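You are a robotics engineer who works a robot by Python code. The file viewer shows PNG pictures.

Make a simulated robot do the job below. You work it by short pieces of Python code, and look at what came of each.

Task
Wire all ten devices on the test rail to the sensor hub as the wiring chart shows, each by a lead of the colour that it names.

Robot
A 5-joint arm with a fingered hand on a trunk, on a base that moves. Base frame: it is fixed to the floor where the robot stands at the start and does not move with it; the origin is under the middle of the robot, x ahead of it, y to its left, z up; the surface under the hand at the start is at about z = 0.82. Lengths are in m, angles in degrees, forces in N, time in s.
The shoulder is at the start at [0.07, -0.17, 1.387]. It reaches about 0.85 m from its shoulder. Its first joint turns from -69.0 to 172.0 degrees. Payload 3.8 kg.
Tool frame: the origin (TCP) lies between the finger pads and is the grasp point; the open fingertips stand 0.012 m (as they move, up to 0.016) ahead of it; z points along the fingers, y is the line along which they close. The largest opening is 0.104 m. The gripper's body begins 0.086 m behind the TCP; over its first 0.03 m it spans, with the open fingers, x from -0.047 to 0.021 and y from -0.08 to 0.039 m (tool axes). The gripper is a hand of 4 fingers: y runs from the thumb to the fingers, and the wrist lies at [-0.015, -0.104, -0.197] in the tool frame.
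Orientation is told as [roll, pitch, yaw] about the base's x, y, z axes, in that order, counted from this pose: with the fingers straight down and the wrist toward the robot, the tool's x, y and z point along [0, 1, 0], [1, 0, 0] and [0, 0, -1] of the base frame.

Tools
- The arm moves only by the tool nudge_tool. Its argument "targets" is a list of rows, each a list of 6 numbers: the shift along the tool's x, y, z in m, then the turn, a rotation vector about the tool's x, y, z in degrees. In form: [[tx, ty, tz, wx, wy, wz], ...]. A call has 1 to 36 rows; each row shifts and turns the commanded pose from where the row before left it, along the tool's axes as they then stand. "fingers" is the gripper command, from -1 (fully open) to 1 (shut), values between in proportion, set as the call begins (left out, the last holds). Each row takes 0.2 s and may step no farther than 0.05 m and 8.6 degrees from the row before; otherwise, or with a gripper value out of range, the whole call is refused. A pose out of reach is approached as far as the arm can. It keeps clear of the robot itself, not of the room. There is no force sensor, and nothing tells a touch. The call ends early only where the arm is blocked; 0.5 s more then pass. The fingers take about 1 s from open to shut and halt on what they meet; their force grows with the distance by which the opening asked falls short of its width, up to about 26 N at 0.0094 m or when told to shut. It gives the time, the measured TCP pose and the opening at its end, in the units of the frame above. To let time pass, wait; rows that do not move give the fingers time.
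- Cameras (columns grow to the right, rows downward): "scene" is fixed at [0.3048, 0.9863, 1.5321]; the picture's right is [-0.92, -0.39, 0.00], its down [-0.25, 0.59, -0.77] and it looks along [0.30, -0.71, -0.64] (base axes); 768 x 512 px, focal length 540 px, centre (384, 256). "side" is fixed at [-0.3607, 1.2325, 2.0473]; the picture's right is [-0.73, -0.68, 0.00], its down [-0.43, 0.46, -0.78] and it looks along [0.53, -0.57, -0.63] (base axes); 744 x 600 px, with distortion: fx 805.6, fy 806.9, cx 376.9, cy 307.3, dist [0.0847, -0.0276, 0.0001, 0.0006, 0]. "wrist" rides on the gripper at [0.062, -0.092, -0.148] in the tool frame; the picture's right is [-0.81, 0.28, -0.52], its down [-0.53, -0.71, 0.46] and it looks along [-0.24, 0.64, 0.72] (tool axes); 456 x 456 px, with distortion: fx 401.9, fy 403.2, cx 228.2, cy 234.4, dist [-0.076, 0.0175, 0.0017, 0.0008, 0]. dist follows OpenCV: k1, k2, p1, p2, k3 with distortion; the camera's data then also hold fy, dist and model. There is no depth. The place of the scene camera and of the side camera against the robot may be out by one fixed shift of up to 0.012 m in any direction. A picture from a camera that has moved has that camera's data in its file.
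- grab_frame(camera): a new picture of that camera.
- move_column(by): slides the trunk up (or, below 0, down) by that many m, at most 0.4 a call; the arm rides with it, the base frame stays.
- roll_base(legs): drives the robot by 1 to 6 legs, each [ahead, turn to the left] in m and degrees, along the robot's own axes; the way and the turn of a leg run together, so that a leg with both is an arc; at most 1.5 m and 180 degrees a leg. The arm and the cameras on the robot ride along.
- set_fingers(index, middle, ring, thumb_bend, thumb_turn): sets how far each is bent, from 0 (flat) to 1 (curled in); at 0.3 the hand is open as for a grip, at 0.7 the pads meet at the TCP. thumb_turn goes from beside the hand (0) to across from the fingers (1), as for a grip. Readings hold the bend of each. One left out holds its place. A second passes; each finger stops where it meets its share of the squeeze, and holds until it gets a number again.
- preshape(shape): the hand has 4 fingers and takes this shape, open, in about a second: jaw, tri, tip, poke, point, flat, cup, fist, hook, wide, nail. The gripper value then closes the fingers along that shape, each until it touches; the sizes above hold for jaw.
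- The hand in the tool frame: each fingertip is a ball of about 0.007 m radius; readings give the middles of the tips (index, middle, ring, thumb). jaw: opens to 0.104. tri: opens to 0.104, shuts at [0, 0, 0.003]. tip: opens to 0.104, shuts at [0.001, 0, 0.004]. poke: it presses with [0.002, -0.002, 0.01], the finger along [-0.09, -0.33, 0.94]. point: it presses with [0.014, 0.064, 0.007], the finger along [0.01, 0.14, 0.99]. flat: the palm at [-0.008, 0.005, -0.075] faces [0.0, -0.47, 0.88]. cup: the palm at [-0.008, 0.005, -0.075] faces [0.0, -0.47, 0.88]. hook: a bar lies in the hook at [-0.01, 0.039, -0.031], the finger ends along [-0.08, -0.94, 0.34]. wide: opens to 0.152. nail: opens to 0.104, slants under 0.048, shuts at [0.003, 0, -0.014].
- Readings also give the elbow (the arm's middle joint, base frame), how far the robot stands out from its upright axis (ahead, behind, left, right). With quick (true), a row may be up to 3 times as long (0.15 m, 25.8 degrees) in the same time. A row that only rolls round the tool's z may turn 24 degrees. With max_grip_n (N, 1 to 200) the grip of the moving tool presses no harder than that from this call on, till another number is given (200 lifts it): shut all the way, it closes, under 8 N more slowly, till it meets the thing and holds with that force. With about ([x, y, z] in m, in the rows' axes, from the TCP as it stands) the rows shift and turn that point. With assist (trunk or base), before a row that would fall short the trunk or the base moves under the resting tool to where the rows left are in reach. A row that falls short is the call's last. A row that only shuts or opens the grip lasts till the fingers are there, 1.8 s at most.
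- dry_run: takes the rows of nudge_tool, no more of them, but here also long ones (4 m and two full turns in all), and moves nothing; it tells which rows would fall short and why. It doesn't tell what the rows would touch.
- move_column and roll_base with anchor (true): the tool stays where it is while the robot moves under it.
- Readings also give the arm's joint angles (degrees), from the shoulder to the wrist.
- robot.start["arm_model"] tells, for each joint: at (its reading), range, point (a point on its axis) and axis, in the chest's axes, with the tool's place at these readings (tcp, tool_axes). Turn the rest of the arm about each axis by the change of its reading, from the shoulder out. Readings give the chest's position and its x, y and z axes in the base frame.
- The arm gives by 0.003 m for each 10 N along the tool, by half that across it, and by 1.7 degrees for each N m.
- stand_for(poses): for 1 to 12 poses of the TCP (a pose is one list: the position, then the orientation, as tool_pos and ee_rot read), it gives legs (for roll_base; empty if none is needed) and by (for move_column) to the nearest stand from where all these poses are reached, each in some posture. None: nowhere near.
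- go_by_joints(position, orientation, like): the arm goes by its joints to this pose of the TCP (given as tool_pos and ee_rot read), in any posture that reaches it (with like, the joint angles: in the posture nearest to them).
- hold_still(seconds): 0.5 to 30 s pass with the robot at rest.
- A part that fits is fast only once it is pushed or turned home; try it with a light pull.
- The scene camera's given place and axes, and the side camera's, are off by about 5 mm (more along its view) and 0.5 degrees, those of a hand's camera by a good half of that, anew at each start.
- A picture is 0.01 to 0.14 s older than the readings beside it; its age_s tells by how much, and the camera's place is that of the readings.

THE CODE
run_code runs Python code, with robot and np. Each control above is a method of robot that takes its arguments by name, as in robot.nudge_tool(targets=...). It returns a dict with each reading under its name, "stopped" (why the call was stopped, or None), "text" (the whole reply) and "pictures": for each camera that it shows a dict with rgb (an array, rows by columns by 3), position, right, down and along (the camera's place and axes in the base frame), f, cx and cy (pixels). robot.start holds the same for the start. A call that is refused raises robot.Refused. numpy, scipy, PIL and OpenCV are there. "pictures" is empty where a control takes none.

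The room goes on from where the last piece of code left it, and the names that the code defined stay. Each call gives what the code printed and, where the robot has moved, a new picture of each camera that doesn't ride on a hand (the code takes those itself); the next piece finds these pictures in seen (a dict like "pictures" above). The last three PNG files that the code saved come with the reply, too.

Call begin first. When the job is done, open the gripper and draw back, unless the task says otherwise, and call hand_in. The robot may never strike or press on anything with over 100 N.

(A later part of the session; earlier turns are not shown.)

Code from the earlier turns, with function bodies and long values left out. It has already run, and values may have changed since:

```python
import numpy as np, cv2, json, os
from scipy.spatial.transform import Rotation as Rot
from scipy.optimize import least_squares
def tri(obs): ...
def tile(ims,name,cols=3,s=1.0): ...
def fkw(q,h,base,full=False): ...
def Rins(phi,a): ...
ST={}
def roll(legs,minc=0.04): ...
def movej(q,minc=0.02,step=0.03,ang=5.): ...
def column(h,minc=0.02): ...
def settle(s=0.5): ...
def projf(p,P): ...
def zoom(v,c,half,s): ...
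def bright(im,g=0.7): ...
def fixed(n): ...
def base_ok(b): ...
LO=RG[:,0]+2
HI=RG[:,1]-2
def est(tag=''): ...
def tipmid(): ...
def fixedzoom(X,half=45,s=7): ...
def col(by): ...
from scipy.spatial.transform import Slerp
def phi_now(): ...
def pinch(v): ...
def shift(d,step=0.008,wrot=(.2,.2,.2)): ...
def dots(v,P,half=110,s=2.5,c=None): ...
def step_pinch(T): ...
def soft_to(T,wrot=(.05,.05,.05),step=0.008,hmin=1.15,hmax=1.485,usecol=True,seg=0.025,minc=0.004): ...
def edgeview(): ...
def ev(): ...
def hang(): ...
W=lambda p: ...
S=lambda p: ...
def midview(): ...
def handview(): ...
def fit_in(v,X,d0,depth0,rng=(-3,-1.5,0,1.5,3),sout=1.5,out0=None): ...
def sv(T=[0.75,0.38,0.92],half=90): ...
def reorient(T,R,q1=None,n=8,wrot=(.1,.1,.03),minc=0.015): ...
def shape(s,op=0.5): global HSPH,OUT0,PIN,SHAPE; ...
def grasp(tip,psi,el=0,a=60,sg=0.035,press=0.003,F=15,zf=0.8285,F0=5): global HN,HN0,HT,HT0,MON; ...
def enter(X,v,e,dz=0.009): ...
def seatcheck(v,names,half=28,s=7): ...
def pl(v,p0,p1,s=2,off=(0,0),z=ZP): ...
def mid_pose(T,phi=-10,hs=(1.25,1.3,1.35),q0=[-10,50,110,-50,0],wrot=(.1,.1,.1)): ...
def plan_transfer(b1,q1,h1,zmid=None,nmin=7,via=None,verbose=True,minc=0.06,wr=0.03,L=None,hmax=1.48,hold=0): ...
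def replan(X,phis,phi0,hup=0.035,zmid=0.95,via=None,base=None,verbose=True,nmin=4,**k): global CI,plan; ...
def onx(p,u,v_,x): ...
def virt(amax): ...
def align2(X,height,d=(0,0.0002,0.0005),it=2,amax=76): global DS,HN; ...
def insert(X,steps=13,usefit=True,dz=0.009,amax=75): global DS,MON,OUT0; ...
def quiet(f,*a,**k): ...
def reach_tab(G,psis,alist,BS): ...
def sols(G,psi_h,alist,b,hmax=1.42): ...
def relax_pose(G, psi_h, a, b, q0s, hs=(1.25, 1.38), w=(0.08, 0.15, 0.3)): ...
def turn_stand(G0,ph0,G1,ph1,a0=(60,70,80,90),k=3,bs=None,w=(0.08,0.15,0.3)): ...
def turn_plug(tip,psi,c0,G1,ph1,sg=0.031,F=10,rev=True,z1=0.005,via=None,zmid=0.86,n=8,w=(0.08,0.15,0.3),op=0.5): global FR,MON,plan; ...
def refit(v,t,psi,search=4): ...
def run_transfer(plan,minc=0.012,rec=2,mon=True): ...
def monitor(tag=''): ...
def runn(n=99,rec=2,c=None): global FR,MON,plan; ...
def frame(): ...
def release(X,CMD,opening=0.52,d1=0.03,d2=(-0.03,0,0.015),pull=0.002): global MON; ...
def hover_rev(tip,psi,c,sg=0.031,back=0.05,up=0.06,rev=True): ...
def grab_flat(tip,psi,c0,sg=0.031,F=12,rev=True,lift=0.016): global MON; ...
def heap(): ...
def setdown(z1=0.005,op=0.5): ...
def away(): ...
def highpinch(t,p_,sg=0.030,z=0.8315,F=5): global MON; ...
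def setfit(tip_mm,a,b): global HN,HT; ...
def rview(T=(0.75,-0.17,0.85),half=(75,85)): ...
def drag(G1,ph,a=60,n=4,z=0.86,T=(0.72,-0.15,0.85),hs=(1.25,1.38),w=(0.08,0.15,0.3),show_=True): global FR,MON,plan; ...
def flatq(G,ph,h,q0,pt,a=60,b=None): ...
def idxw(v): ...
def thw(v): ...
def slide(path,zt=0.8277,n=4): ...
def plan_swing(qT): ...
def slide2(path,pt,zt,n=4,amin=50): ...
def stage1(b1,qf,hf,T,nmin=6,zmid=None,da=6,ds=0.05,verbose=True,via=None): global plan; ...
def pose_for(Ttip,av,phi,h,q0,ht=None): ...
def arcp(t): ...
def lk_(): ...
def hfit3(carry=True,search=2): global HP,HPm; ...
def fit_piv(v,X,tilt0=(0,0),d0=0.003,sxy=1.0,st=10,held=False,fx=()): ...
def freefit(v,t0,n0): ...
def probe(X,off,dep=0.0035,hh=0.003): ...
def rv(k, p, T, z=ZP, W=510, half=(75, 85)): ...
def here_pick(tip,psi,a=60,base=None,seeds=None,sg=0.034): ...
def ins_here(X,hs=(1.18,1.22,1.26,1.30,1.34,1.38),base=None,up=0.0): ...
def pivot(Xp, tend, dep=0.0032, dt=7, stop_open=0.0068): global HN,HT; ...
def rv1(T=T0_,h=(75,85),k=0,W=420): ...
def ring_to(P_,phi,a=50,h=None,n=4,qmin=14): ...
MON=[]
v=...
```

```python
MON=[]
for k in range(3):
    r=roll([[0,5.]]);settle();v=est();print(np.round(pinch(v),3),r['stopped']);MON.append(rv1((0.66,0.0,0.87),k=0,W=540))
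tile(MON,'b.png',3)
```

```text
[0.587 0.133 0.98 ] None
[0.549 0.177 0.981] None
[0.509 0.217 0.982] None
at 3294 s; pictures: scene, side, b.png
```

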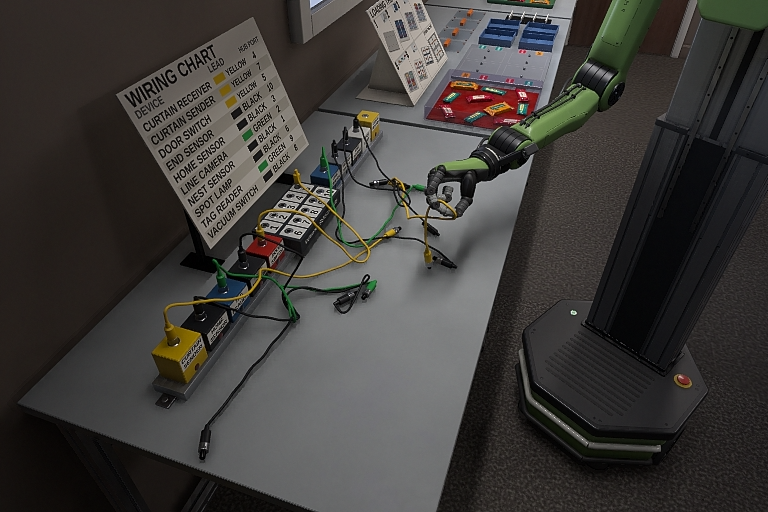

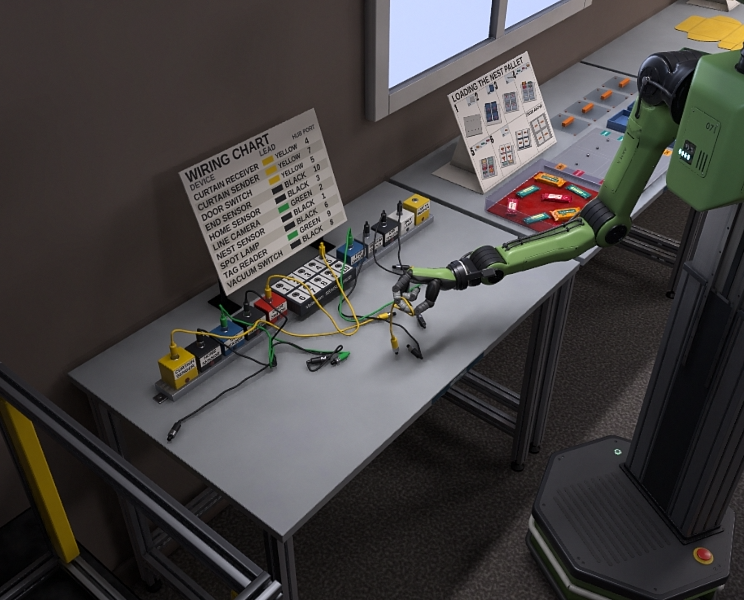

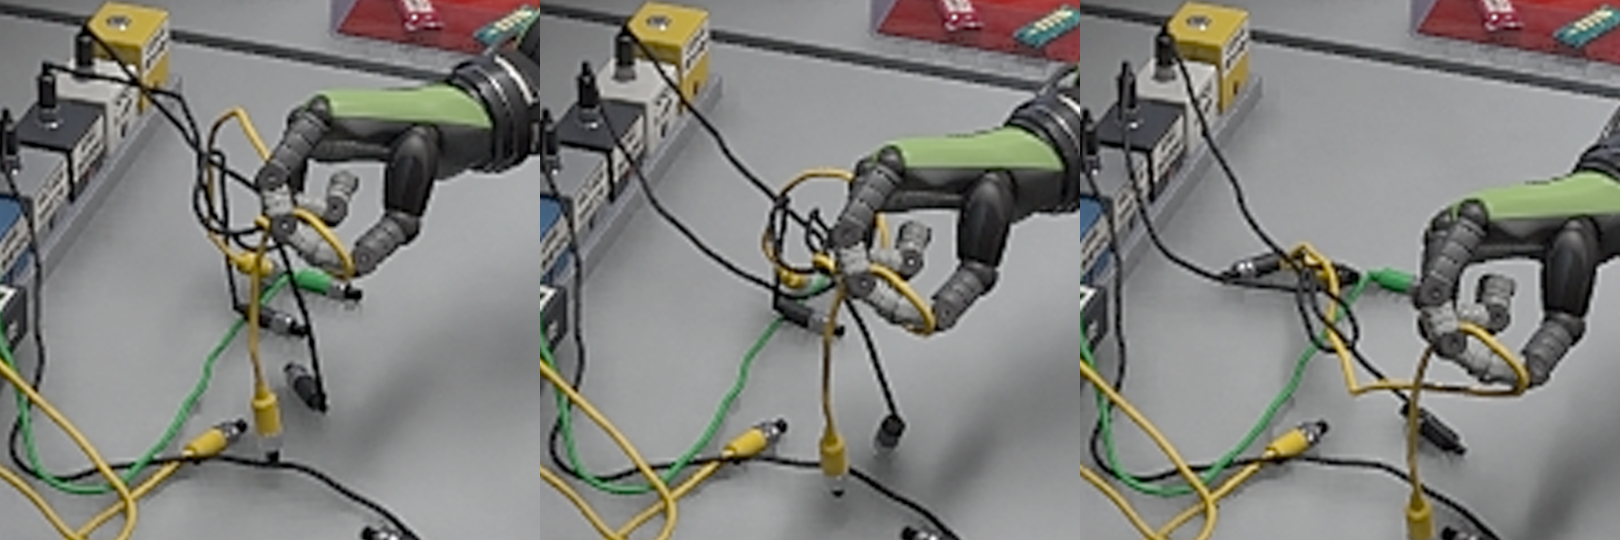

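```python
tile([cv2.resize(x_,(800,800),interpolation=cv2.INTER_CUBIC) for x_ in fixedzoom(np.array([0.66,0.0,0.86]),50)],'b.png',2,1.0)
```

```text
at 3297 s; pictures: b.png
```

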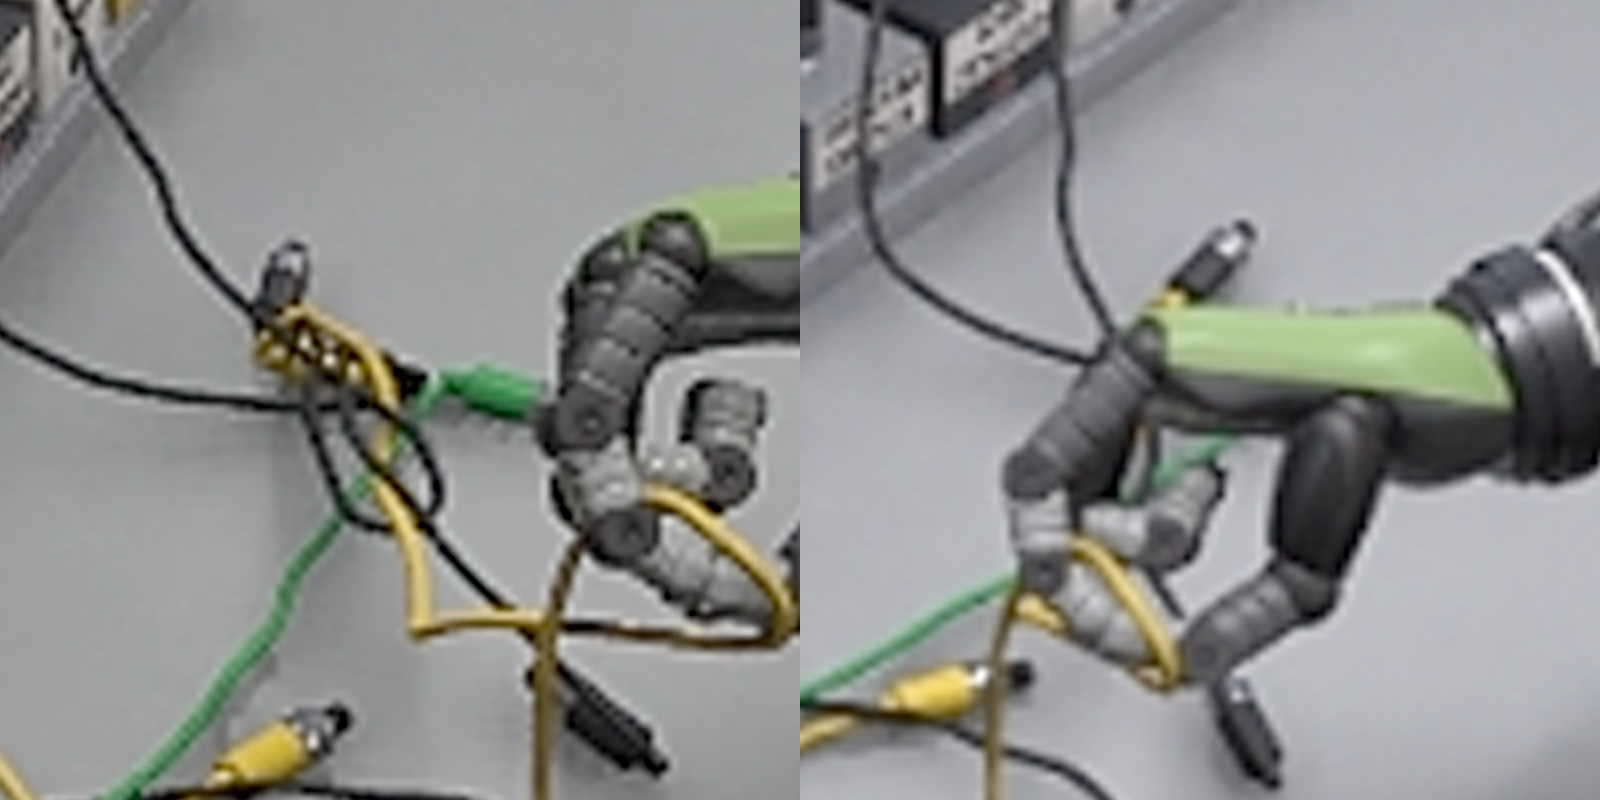

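```python
MON=[]
def sc1(T,half=60,W=540,k=0):
    c=fixed(('scene','side')[k]);return cv2.resize(bright(zoom(c,projf(c,np.array(T))[0],half,4)[0],0.7),(W,W),interpolation=cv2.INTER_CUBIC)
for k in range(2):
    col(0.038);settle();MON.append(sc1((0.66,0.02,0.88)))
MON.append(sc1((0.66,0.02,0.88),k=1));tile(MON,'b.png',3)
```

```text
at 3302 s; pictures: scene, side, b.png
```

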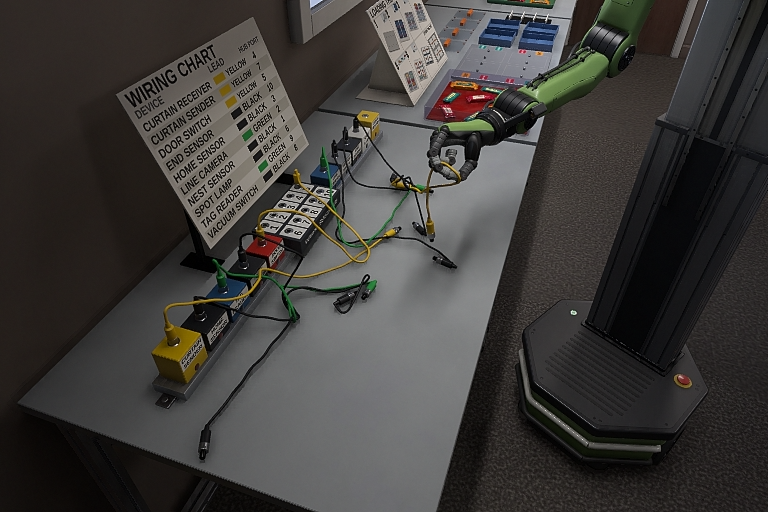

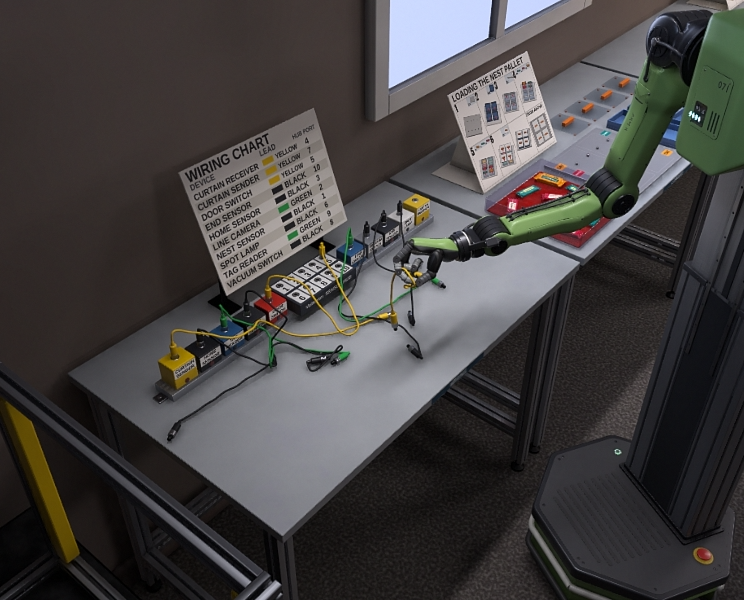

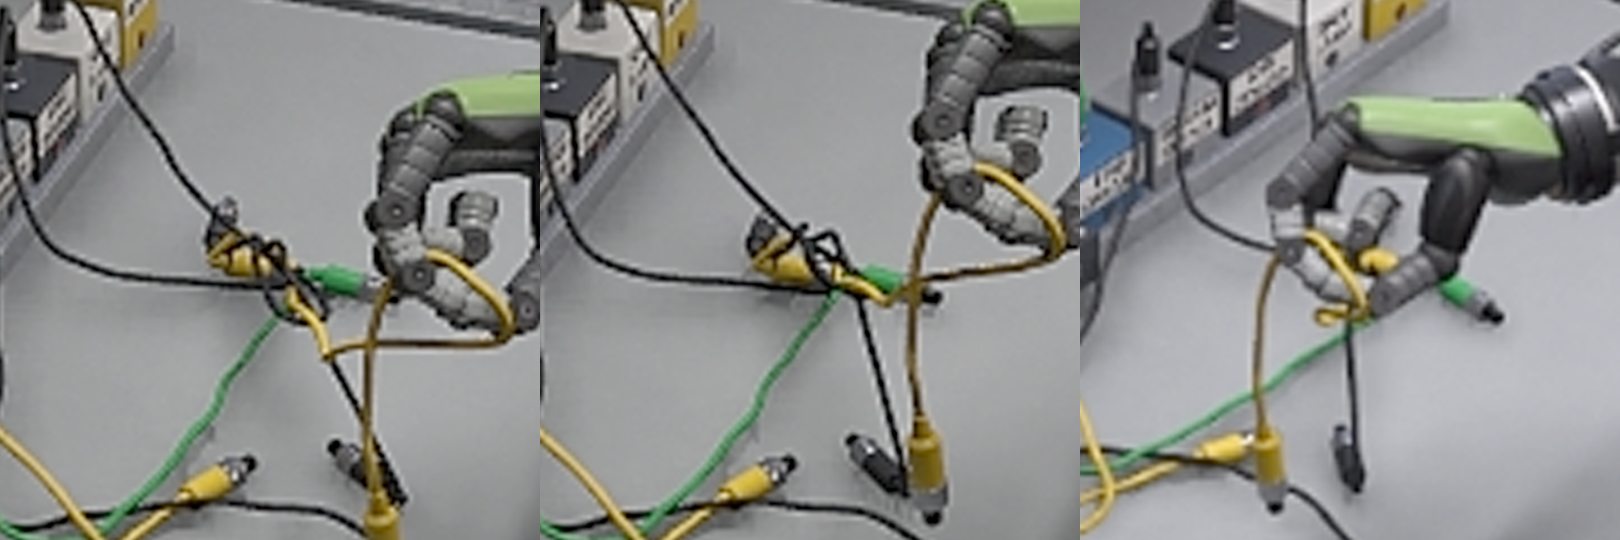

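```python
v=est();print(pinch(v),v['position']);cs=fixed('scene');cd=fixed('side')
tile([cv2.resize(bright(v['rgb'],0.55),(600,600),interpolation=cv2.INTER_CUBIC),cv2.resize(bright(cs['rgb'][160:215,375:430],0.6),(600,600),interpolation=cv2.INTER_CUBIC),cv2.resize(bright(cs['rgb'][105:205,335:435],0.6),(600,600),interpolation=cv2.INTER_CUBIC)],'b.png',3,0.9)
```

```text
[0.5087 0.2169 1.0566] [0.4082 0.0952 1.1237]
at 3305 s; pictures: b.png
```

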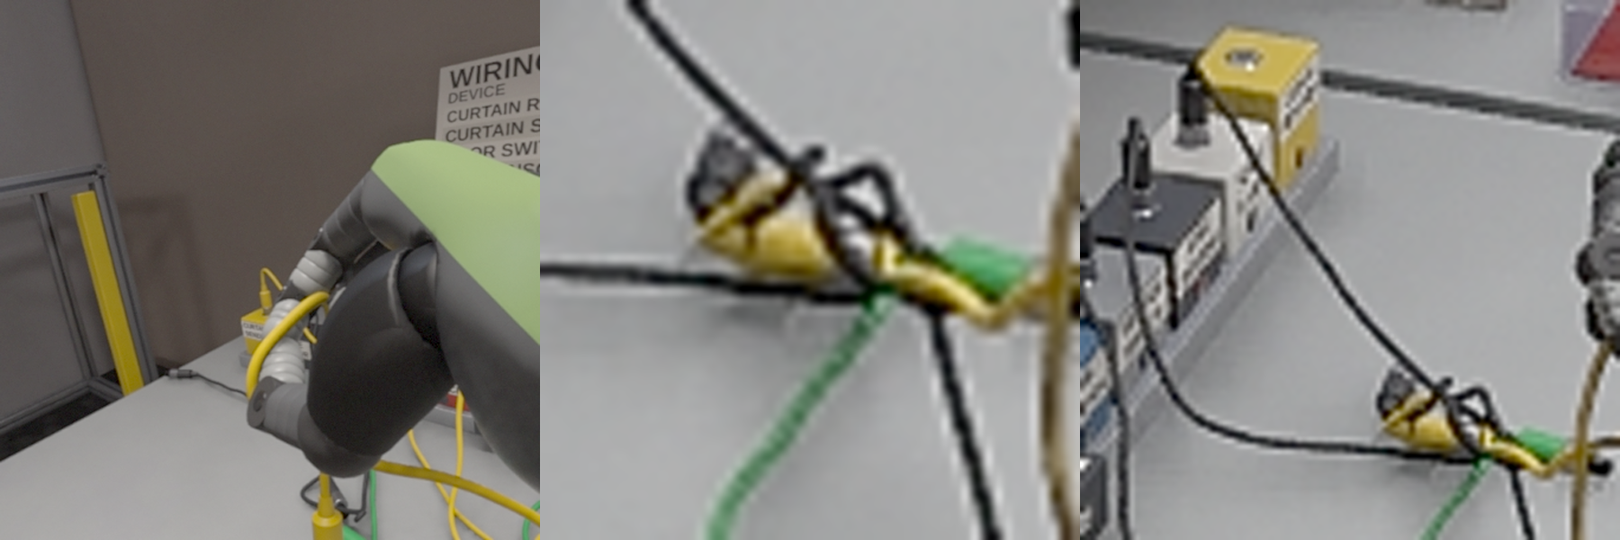

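```python
MON=[]
for k in range(3):
    shift([-0.005,0.0,0.03],0.006,wrot=(.03,.03,.03));settle();v=est();print(np.round(pinch(v),3),np.round(ST['q']));MON.append(sc1((0.67,0.02,0.92),65))
tile(MON,'b.png',3)
```

```text
[0.504 0.219 1.087] [ 3.  6. 87. -8. 51.]
[0.498 0.218 1.116] [  3.   6.  92. -10.  51.]
[0.493 0.217 1.145] [  2.   6.  98. -13.  51.]
at 3313 s; pictures: scene, side, b.png
```

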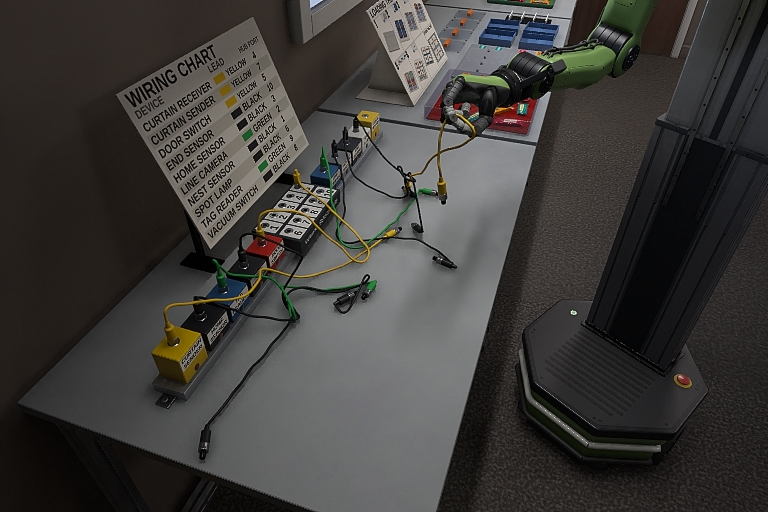

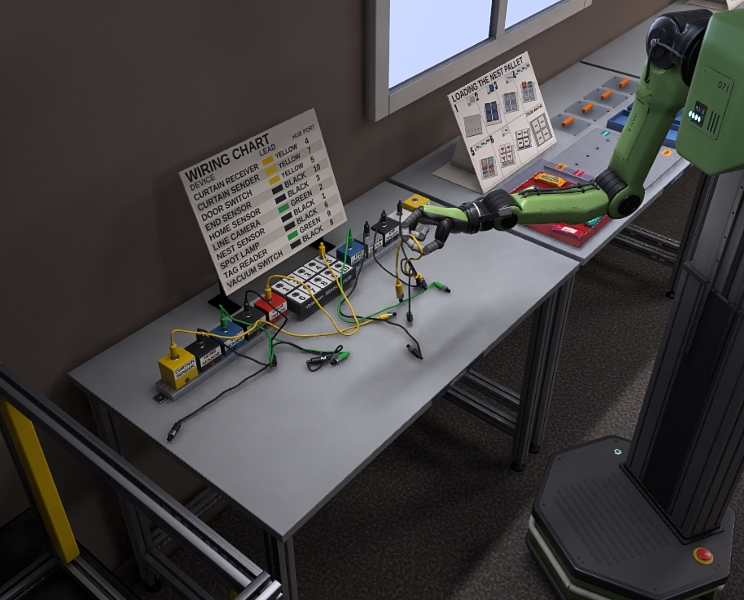

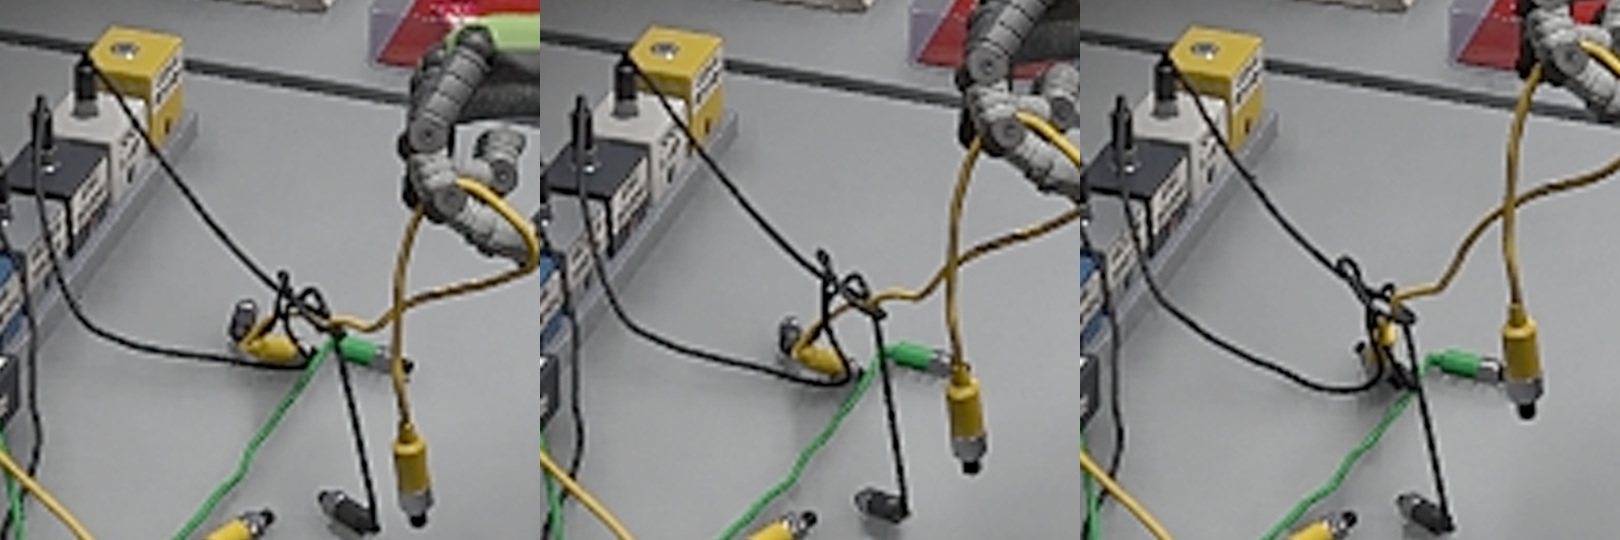

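```python
MON=[]
for k in range(3):
    shift([-0.005,0.0,0.03],0.006,wrot=(.03,.03,.03));settle();v=est();print(np.round(pinch(v),3),np.round(ST['q']));MON.append(sc1((0.65,0.03,0.95),60))
for T_ in [(0.65,0.03,0.95)]: MON.append(sc1(T_,60,k=1))
tile(MON,'b.png',4,0.78)
```

```text
[0.489 0.217 1.176] [  2.   5. 102. -16.  52.]
[0.483 0.217 1.204] [  2.   5. 107. -18.  52.]
[0.477 0.218 1.234] [  3.   4. 111. -21.  50.]
at 3322 s; pictures: scene, side, b.png
```

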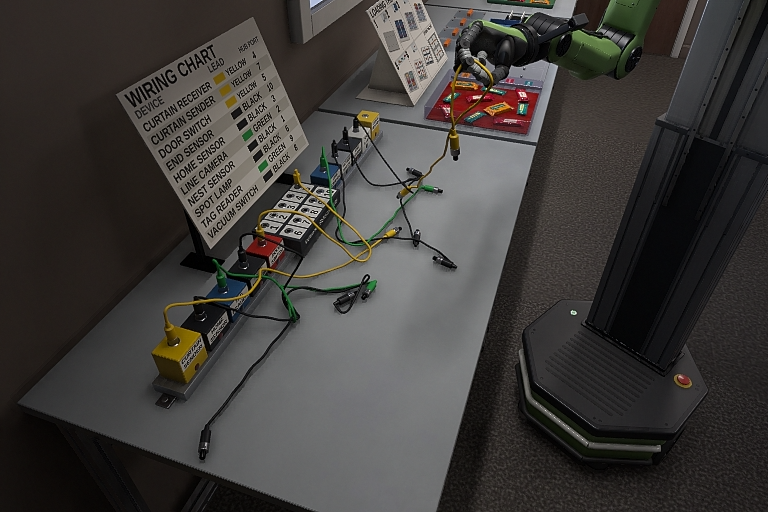

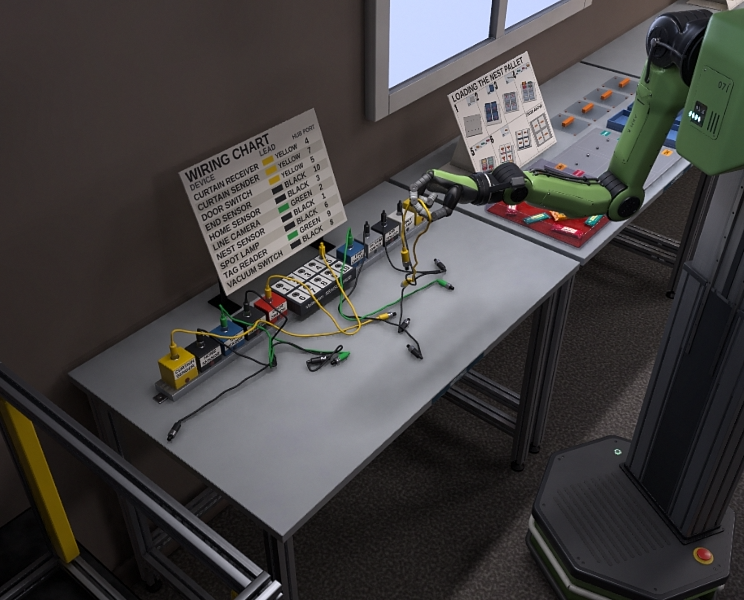

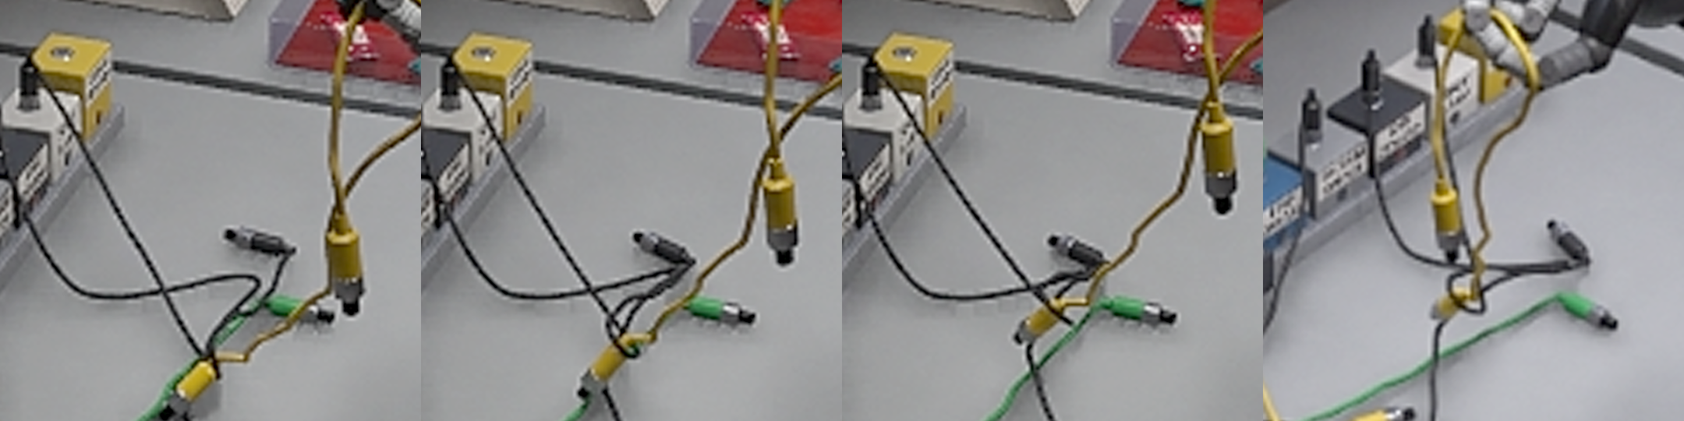

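```python
cs=fixed('scene');cd=fixed('side')
a_=cv2.resize(bright(cs['rgb'][150:260,370:480],0.6),(770,770),interpolation=cv2.INTER_CUBIC);b_=cv2.resize(bright(cd['rgb'][240:350,365:475],0.6),(770,770),interpolation=cv2.INTER_CUBIC);tile([a_,b_],'b.png',2)
print(tri([(cs,403,194),(cd,406,284)]))
```

```text
(array([0.6501, 0.0501, 0.8772]), [3.442447249203106e-05, 3.442447249220842e-05])
at 3323 s; pictures: b.png
```

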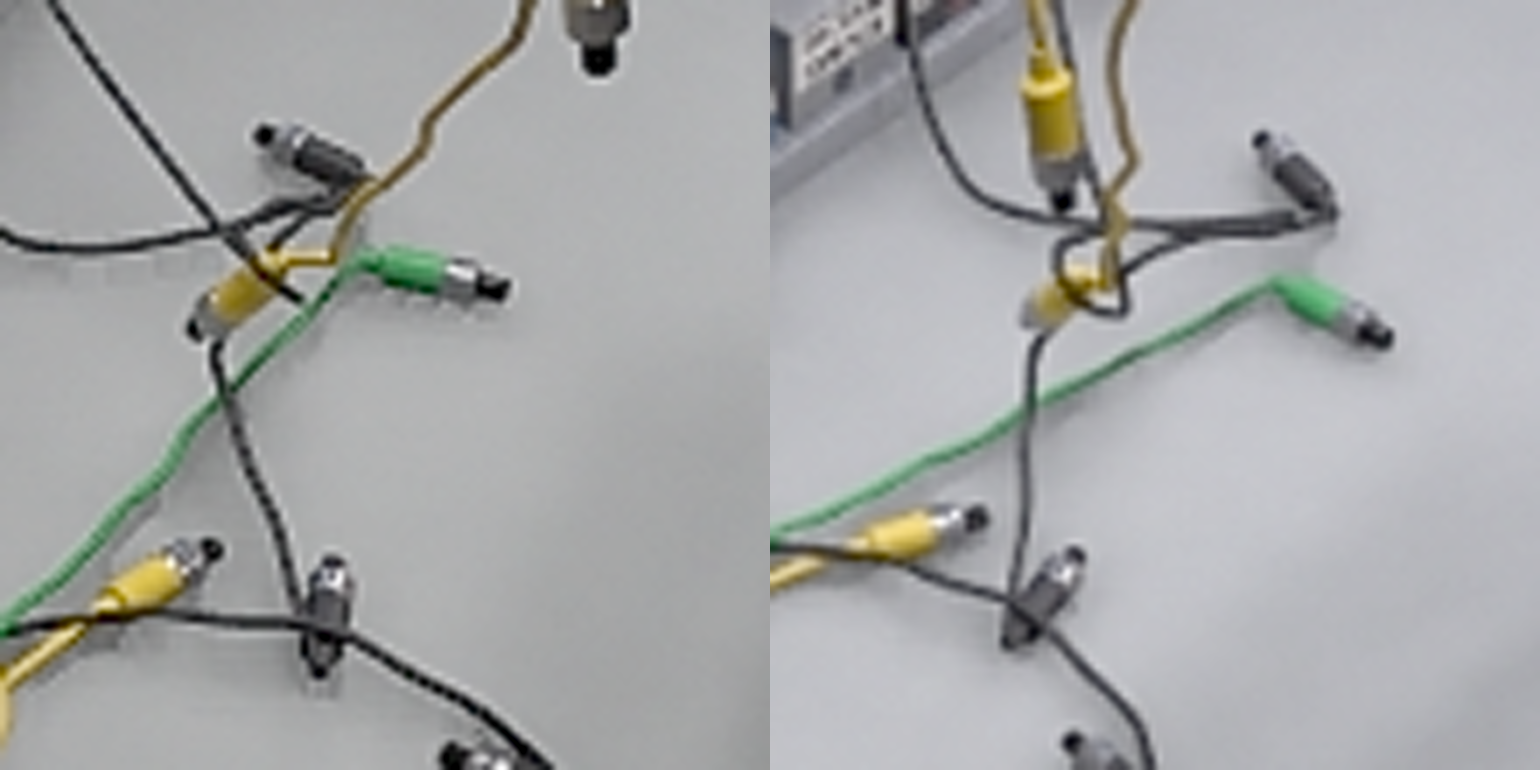

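```python
MON=[]
for k in range(3):
    shift([0.008,-0.012,0.034],0.006,wrot=(.03,.03,.03));settle();v=est();print(np.round(pinch(v),3),np.round(ST['q']));MON.append(sc1((0.67,0.0,0.92),60))
MON.append(sc1((0.67,0.0,0.92),60,k=1))
tile(MON,'b.png',4,0.78)
```

```text
[0.486 0.204 1.268] [  4.   8. 116. -25.  54.]
[0.495 0.192 1.301] [  4.  12. 120. -29.  58.]
[0.502 0.181 1.335] [  6.  17. 124. -32.  62.]
at 3331 s; pictures: scene, side, b.png
```

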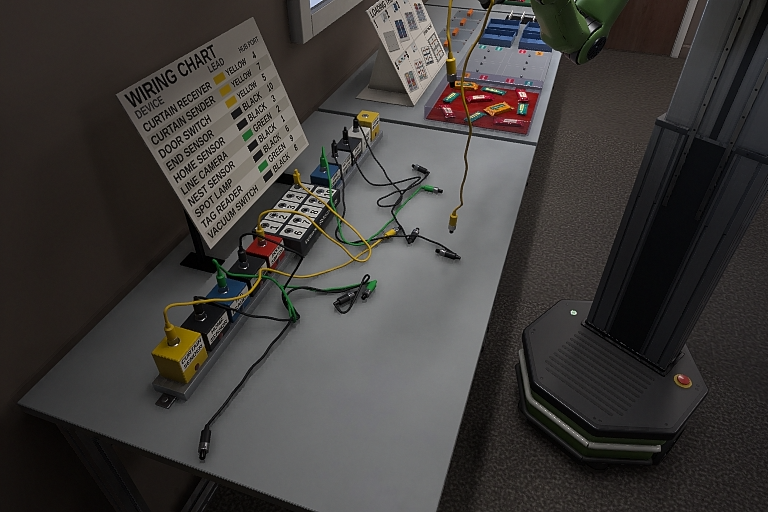

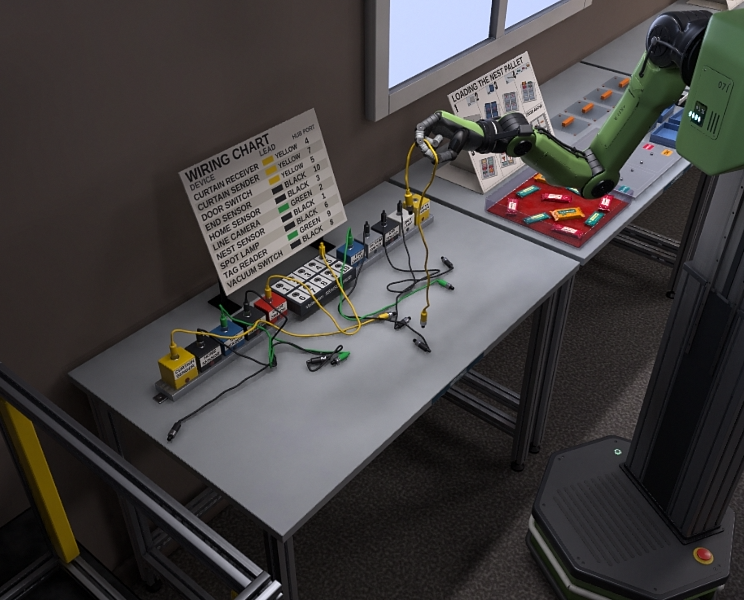

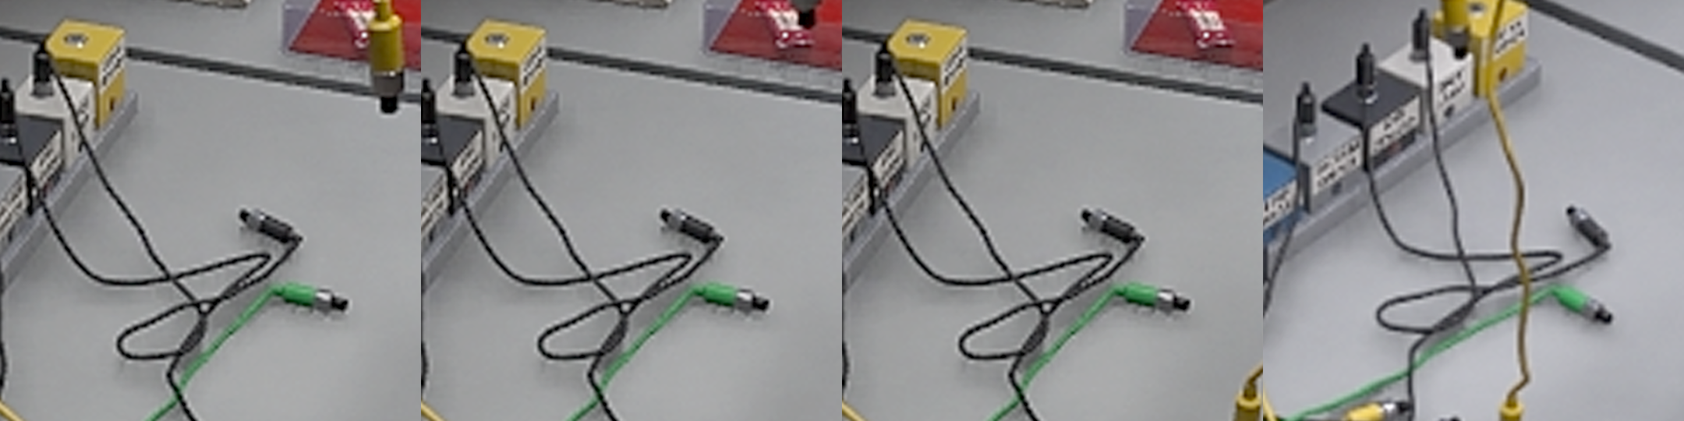

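```python
for k in range(3): roll([[0,-5.]])
MON=[]
v=ring_to([0.58,-0.05,1.335],15,70,n=6);v=ring_to([0.56,-0.19,1.31],0,65,n=6);robot.hold_still(seconds=2);MON=[sc1((0.58,-0.18,1.0),110),sc1((0.58,-0.18,1.0),120,k=1)];tile(MON,'b.png',3)
```

```text
[ 0.581 -0.049  1.334] [-16.  90. 139. -24.  12.] 1.48 37 0.0
[ 0.625 -0.121  1.255] [-30. 104. 139. -52.  54.] 1.48 4 0.0
at 3360 s; pictures: scene, side, b.png
```

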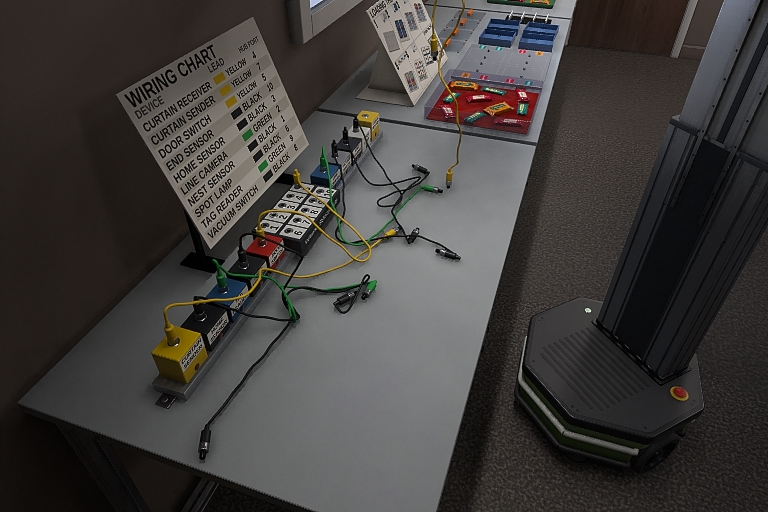

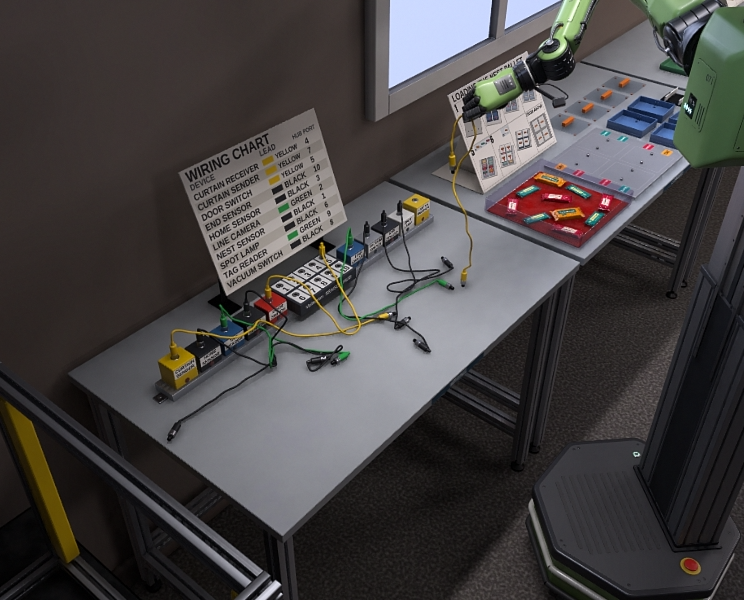

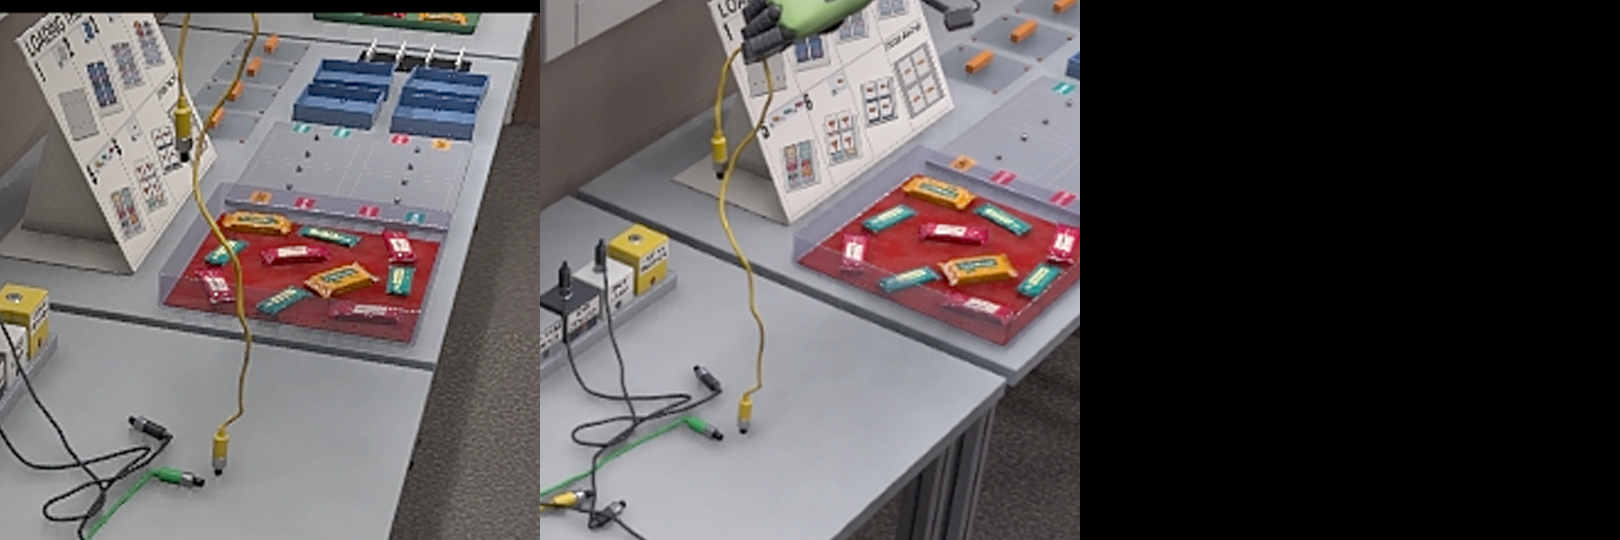

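```python
print(base_ok([0.003,-0.35,50]));roll([[-0.06,0]]);roll([[-0.06,0]]);settle();MON=[];T0_=(0.62,-0.24,0.88)
col(-0.02);v=ring_to([0.56,-0.26,1.19],-10,50,h=1.44,n=3);MON.append(sc1(T0_,95,k=1))
v=ring_to([0.59,-0.32,1.11],-10,45,h=1.42,n=3);MON.append(sc1(T0_,95,k=1))
v=ring_to([0.67,-0.33,1.03],-10,40,h=1.40,n=3);MON.append(sc1(T0_,95,k=1));tile(MON,'b.png',3)
```

```text
True
[ 0.562 -0.258  1.187] [-35.  99. 139. -61.  47.] 1.442 -10 0.0
[ 0.588 -0.321  1.108] [-41.  92. 131. -62.  42.] 1.421 -25 0.0
[ 0.669 -0.331  1.029] [-33.  77. 104. -22.  32.] 1.401 -6 0.0
at 3388 s; pictures: scene, side, b.png
```

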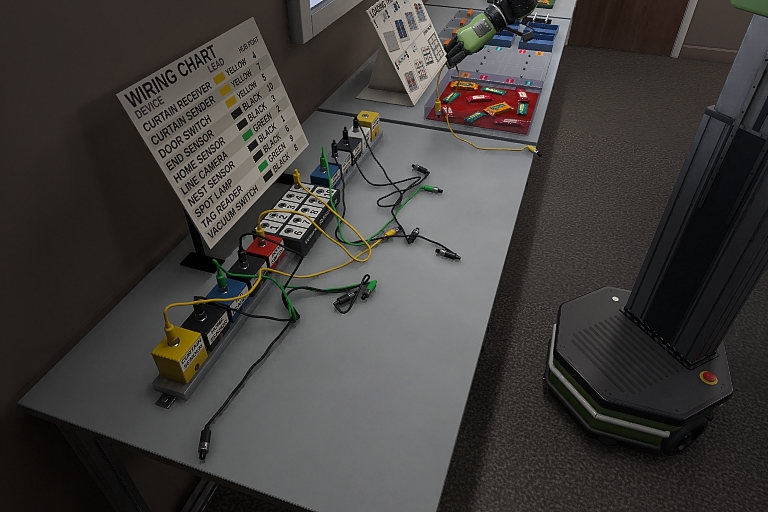

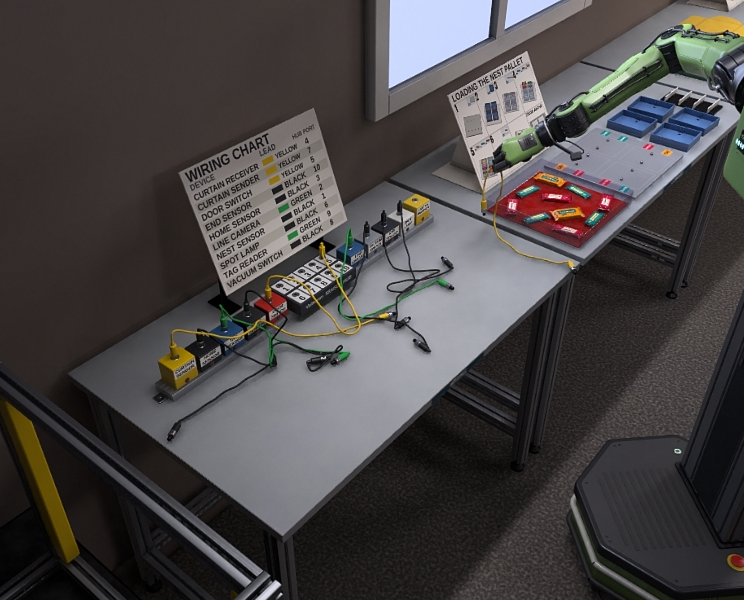

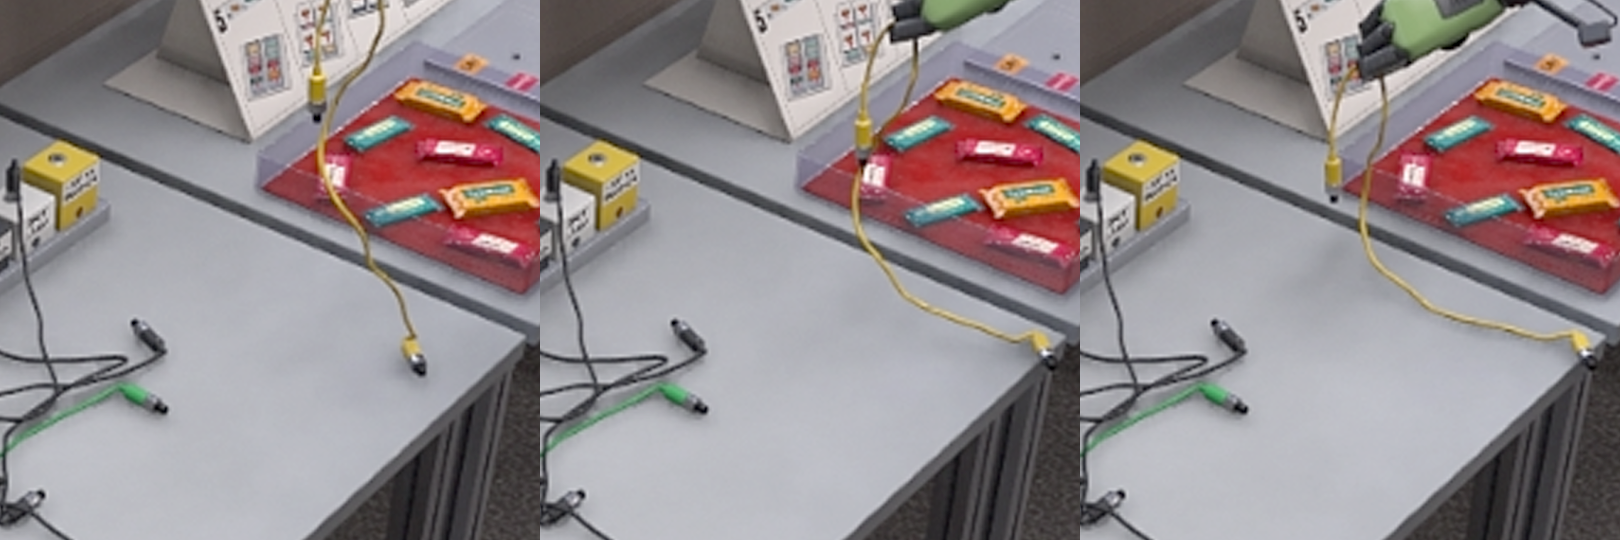

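```python
MON=[]
v=ring_to([0.77,-0.29,1.04],-10,40,h=1.40,n=4);MON.append(sc1(T0_,95,k=1))
v=ring_to([0.79,-0.24,1.02],-10,40,h=1.40,n=3);MON.append(sc1(T0_,95,k=1));MON.append(sc1(T0_,85,k=0));tile(MON,'b.png',3)
```

```text
[ 0.769 -0.29   1.041] [ -3.  50.  85. -19.  -1.] 1.401 -6 0.0
[ 0.79  -0.241  1.018] [ 12.  38.  76. -26. -20.] 1.401 -14 0.0
at 3400 s; pictures: scene, side, b.png
```

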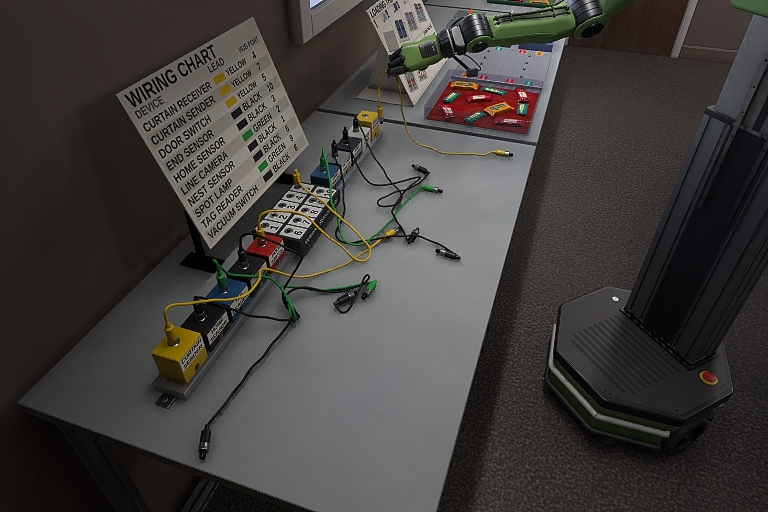

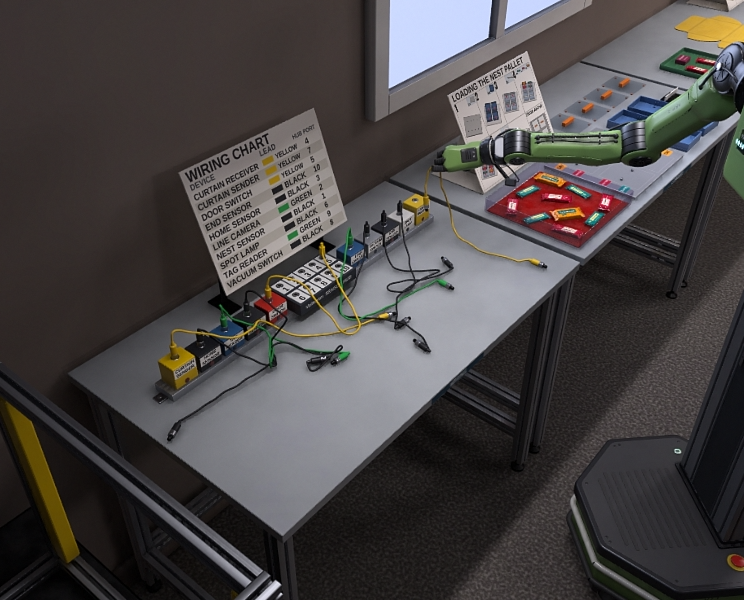

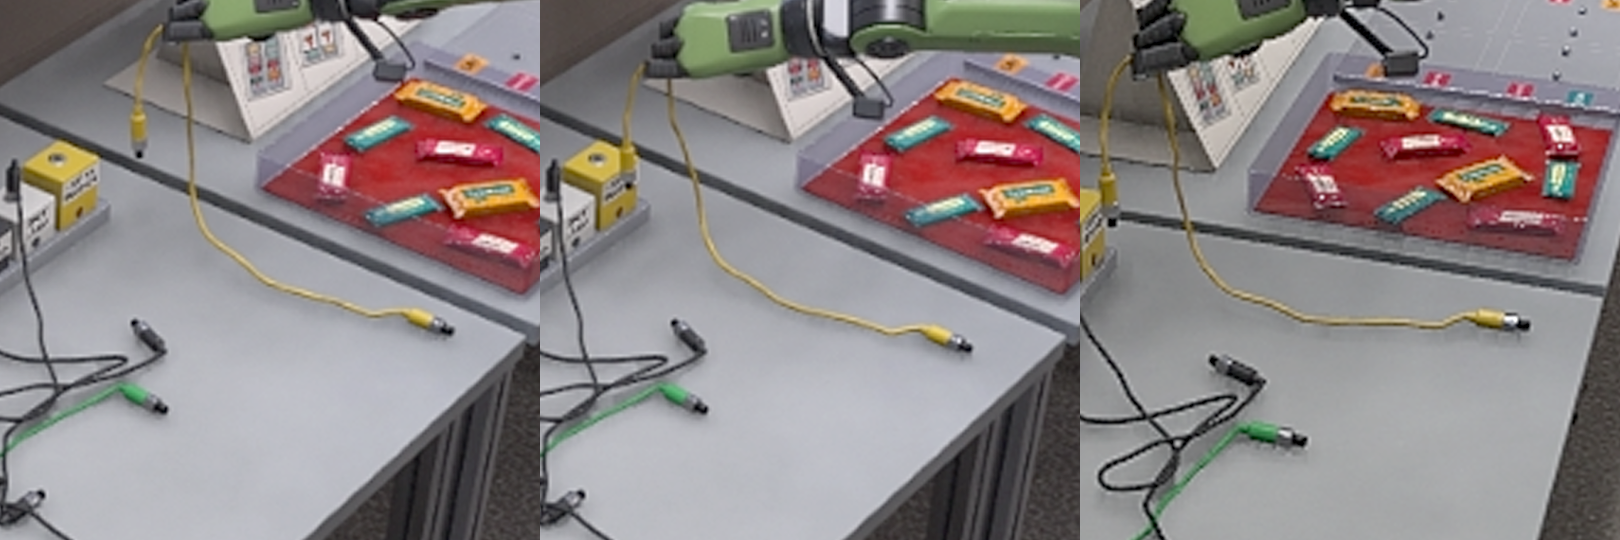

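```python
MON=[]
v=ring_to([0.745,-0.19,1.02],-10,40,h=1.40,n=2);v=ring_to([0.745,-0.20,0.965],-10,35,h=1.38,n=2);MON.append(sc1(T0_,95,k=1))
v=ring_to([0.755,-0.26,0.925],-10,30,h=1.36,n=2);MON.append(sc1(T0_,95,k=1))
v=ring_to([0.765,-0.31,0.88],-10,25,h=1.35,n=2);MON.append(sc1(T0_,95,k=1));tile(MON,'b.png',3)
```

```text
[ 0.746 -0.19   1.019] [ 13.  32.  83. -37. -26.] 1.401 -15 0.0
[ 0.743 -0.198  0.964] [ 14.  30.  79. -40. -28.] 1.377 -21 0.0
[ 0.754 -0.26   0.925] [ 10.  35.  76. -38. -22.] 1.362 -27 0.0
[ 0.762 -0.311  0.878] [  6.  37.  70. -30. -17.] 1.349 -29 0.0
at 3420 s; pictures: scene, side, b.png
```

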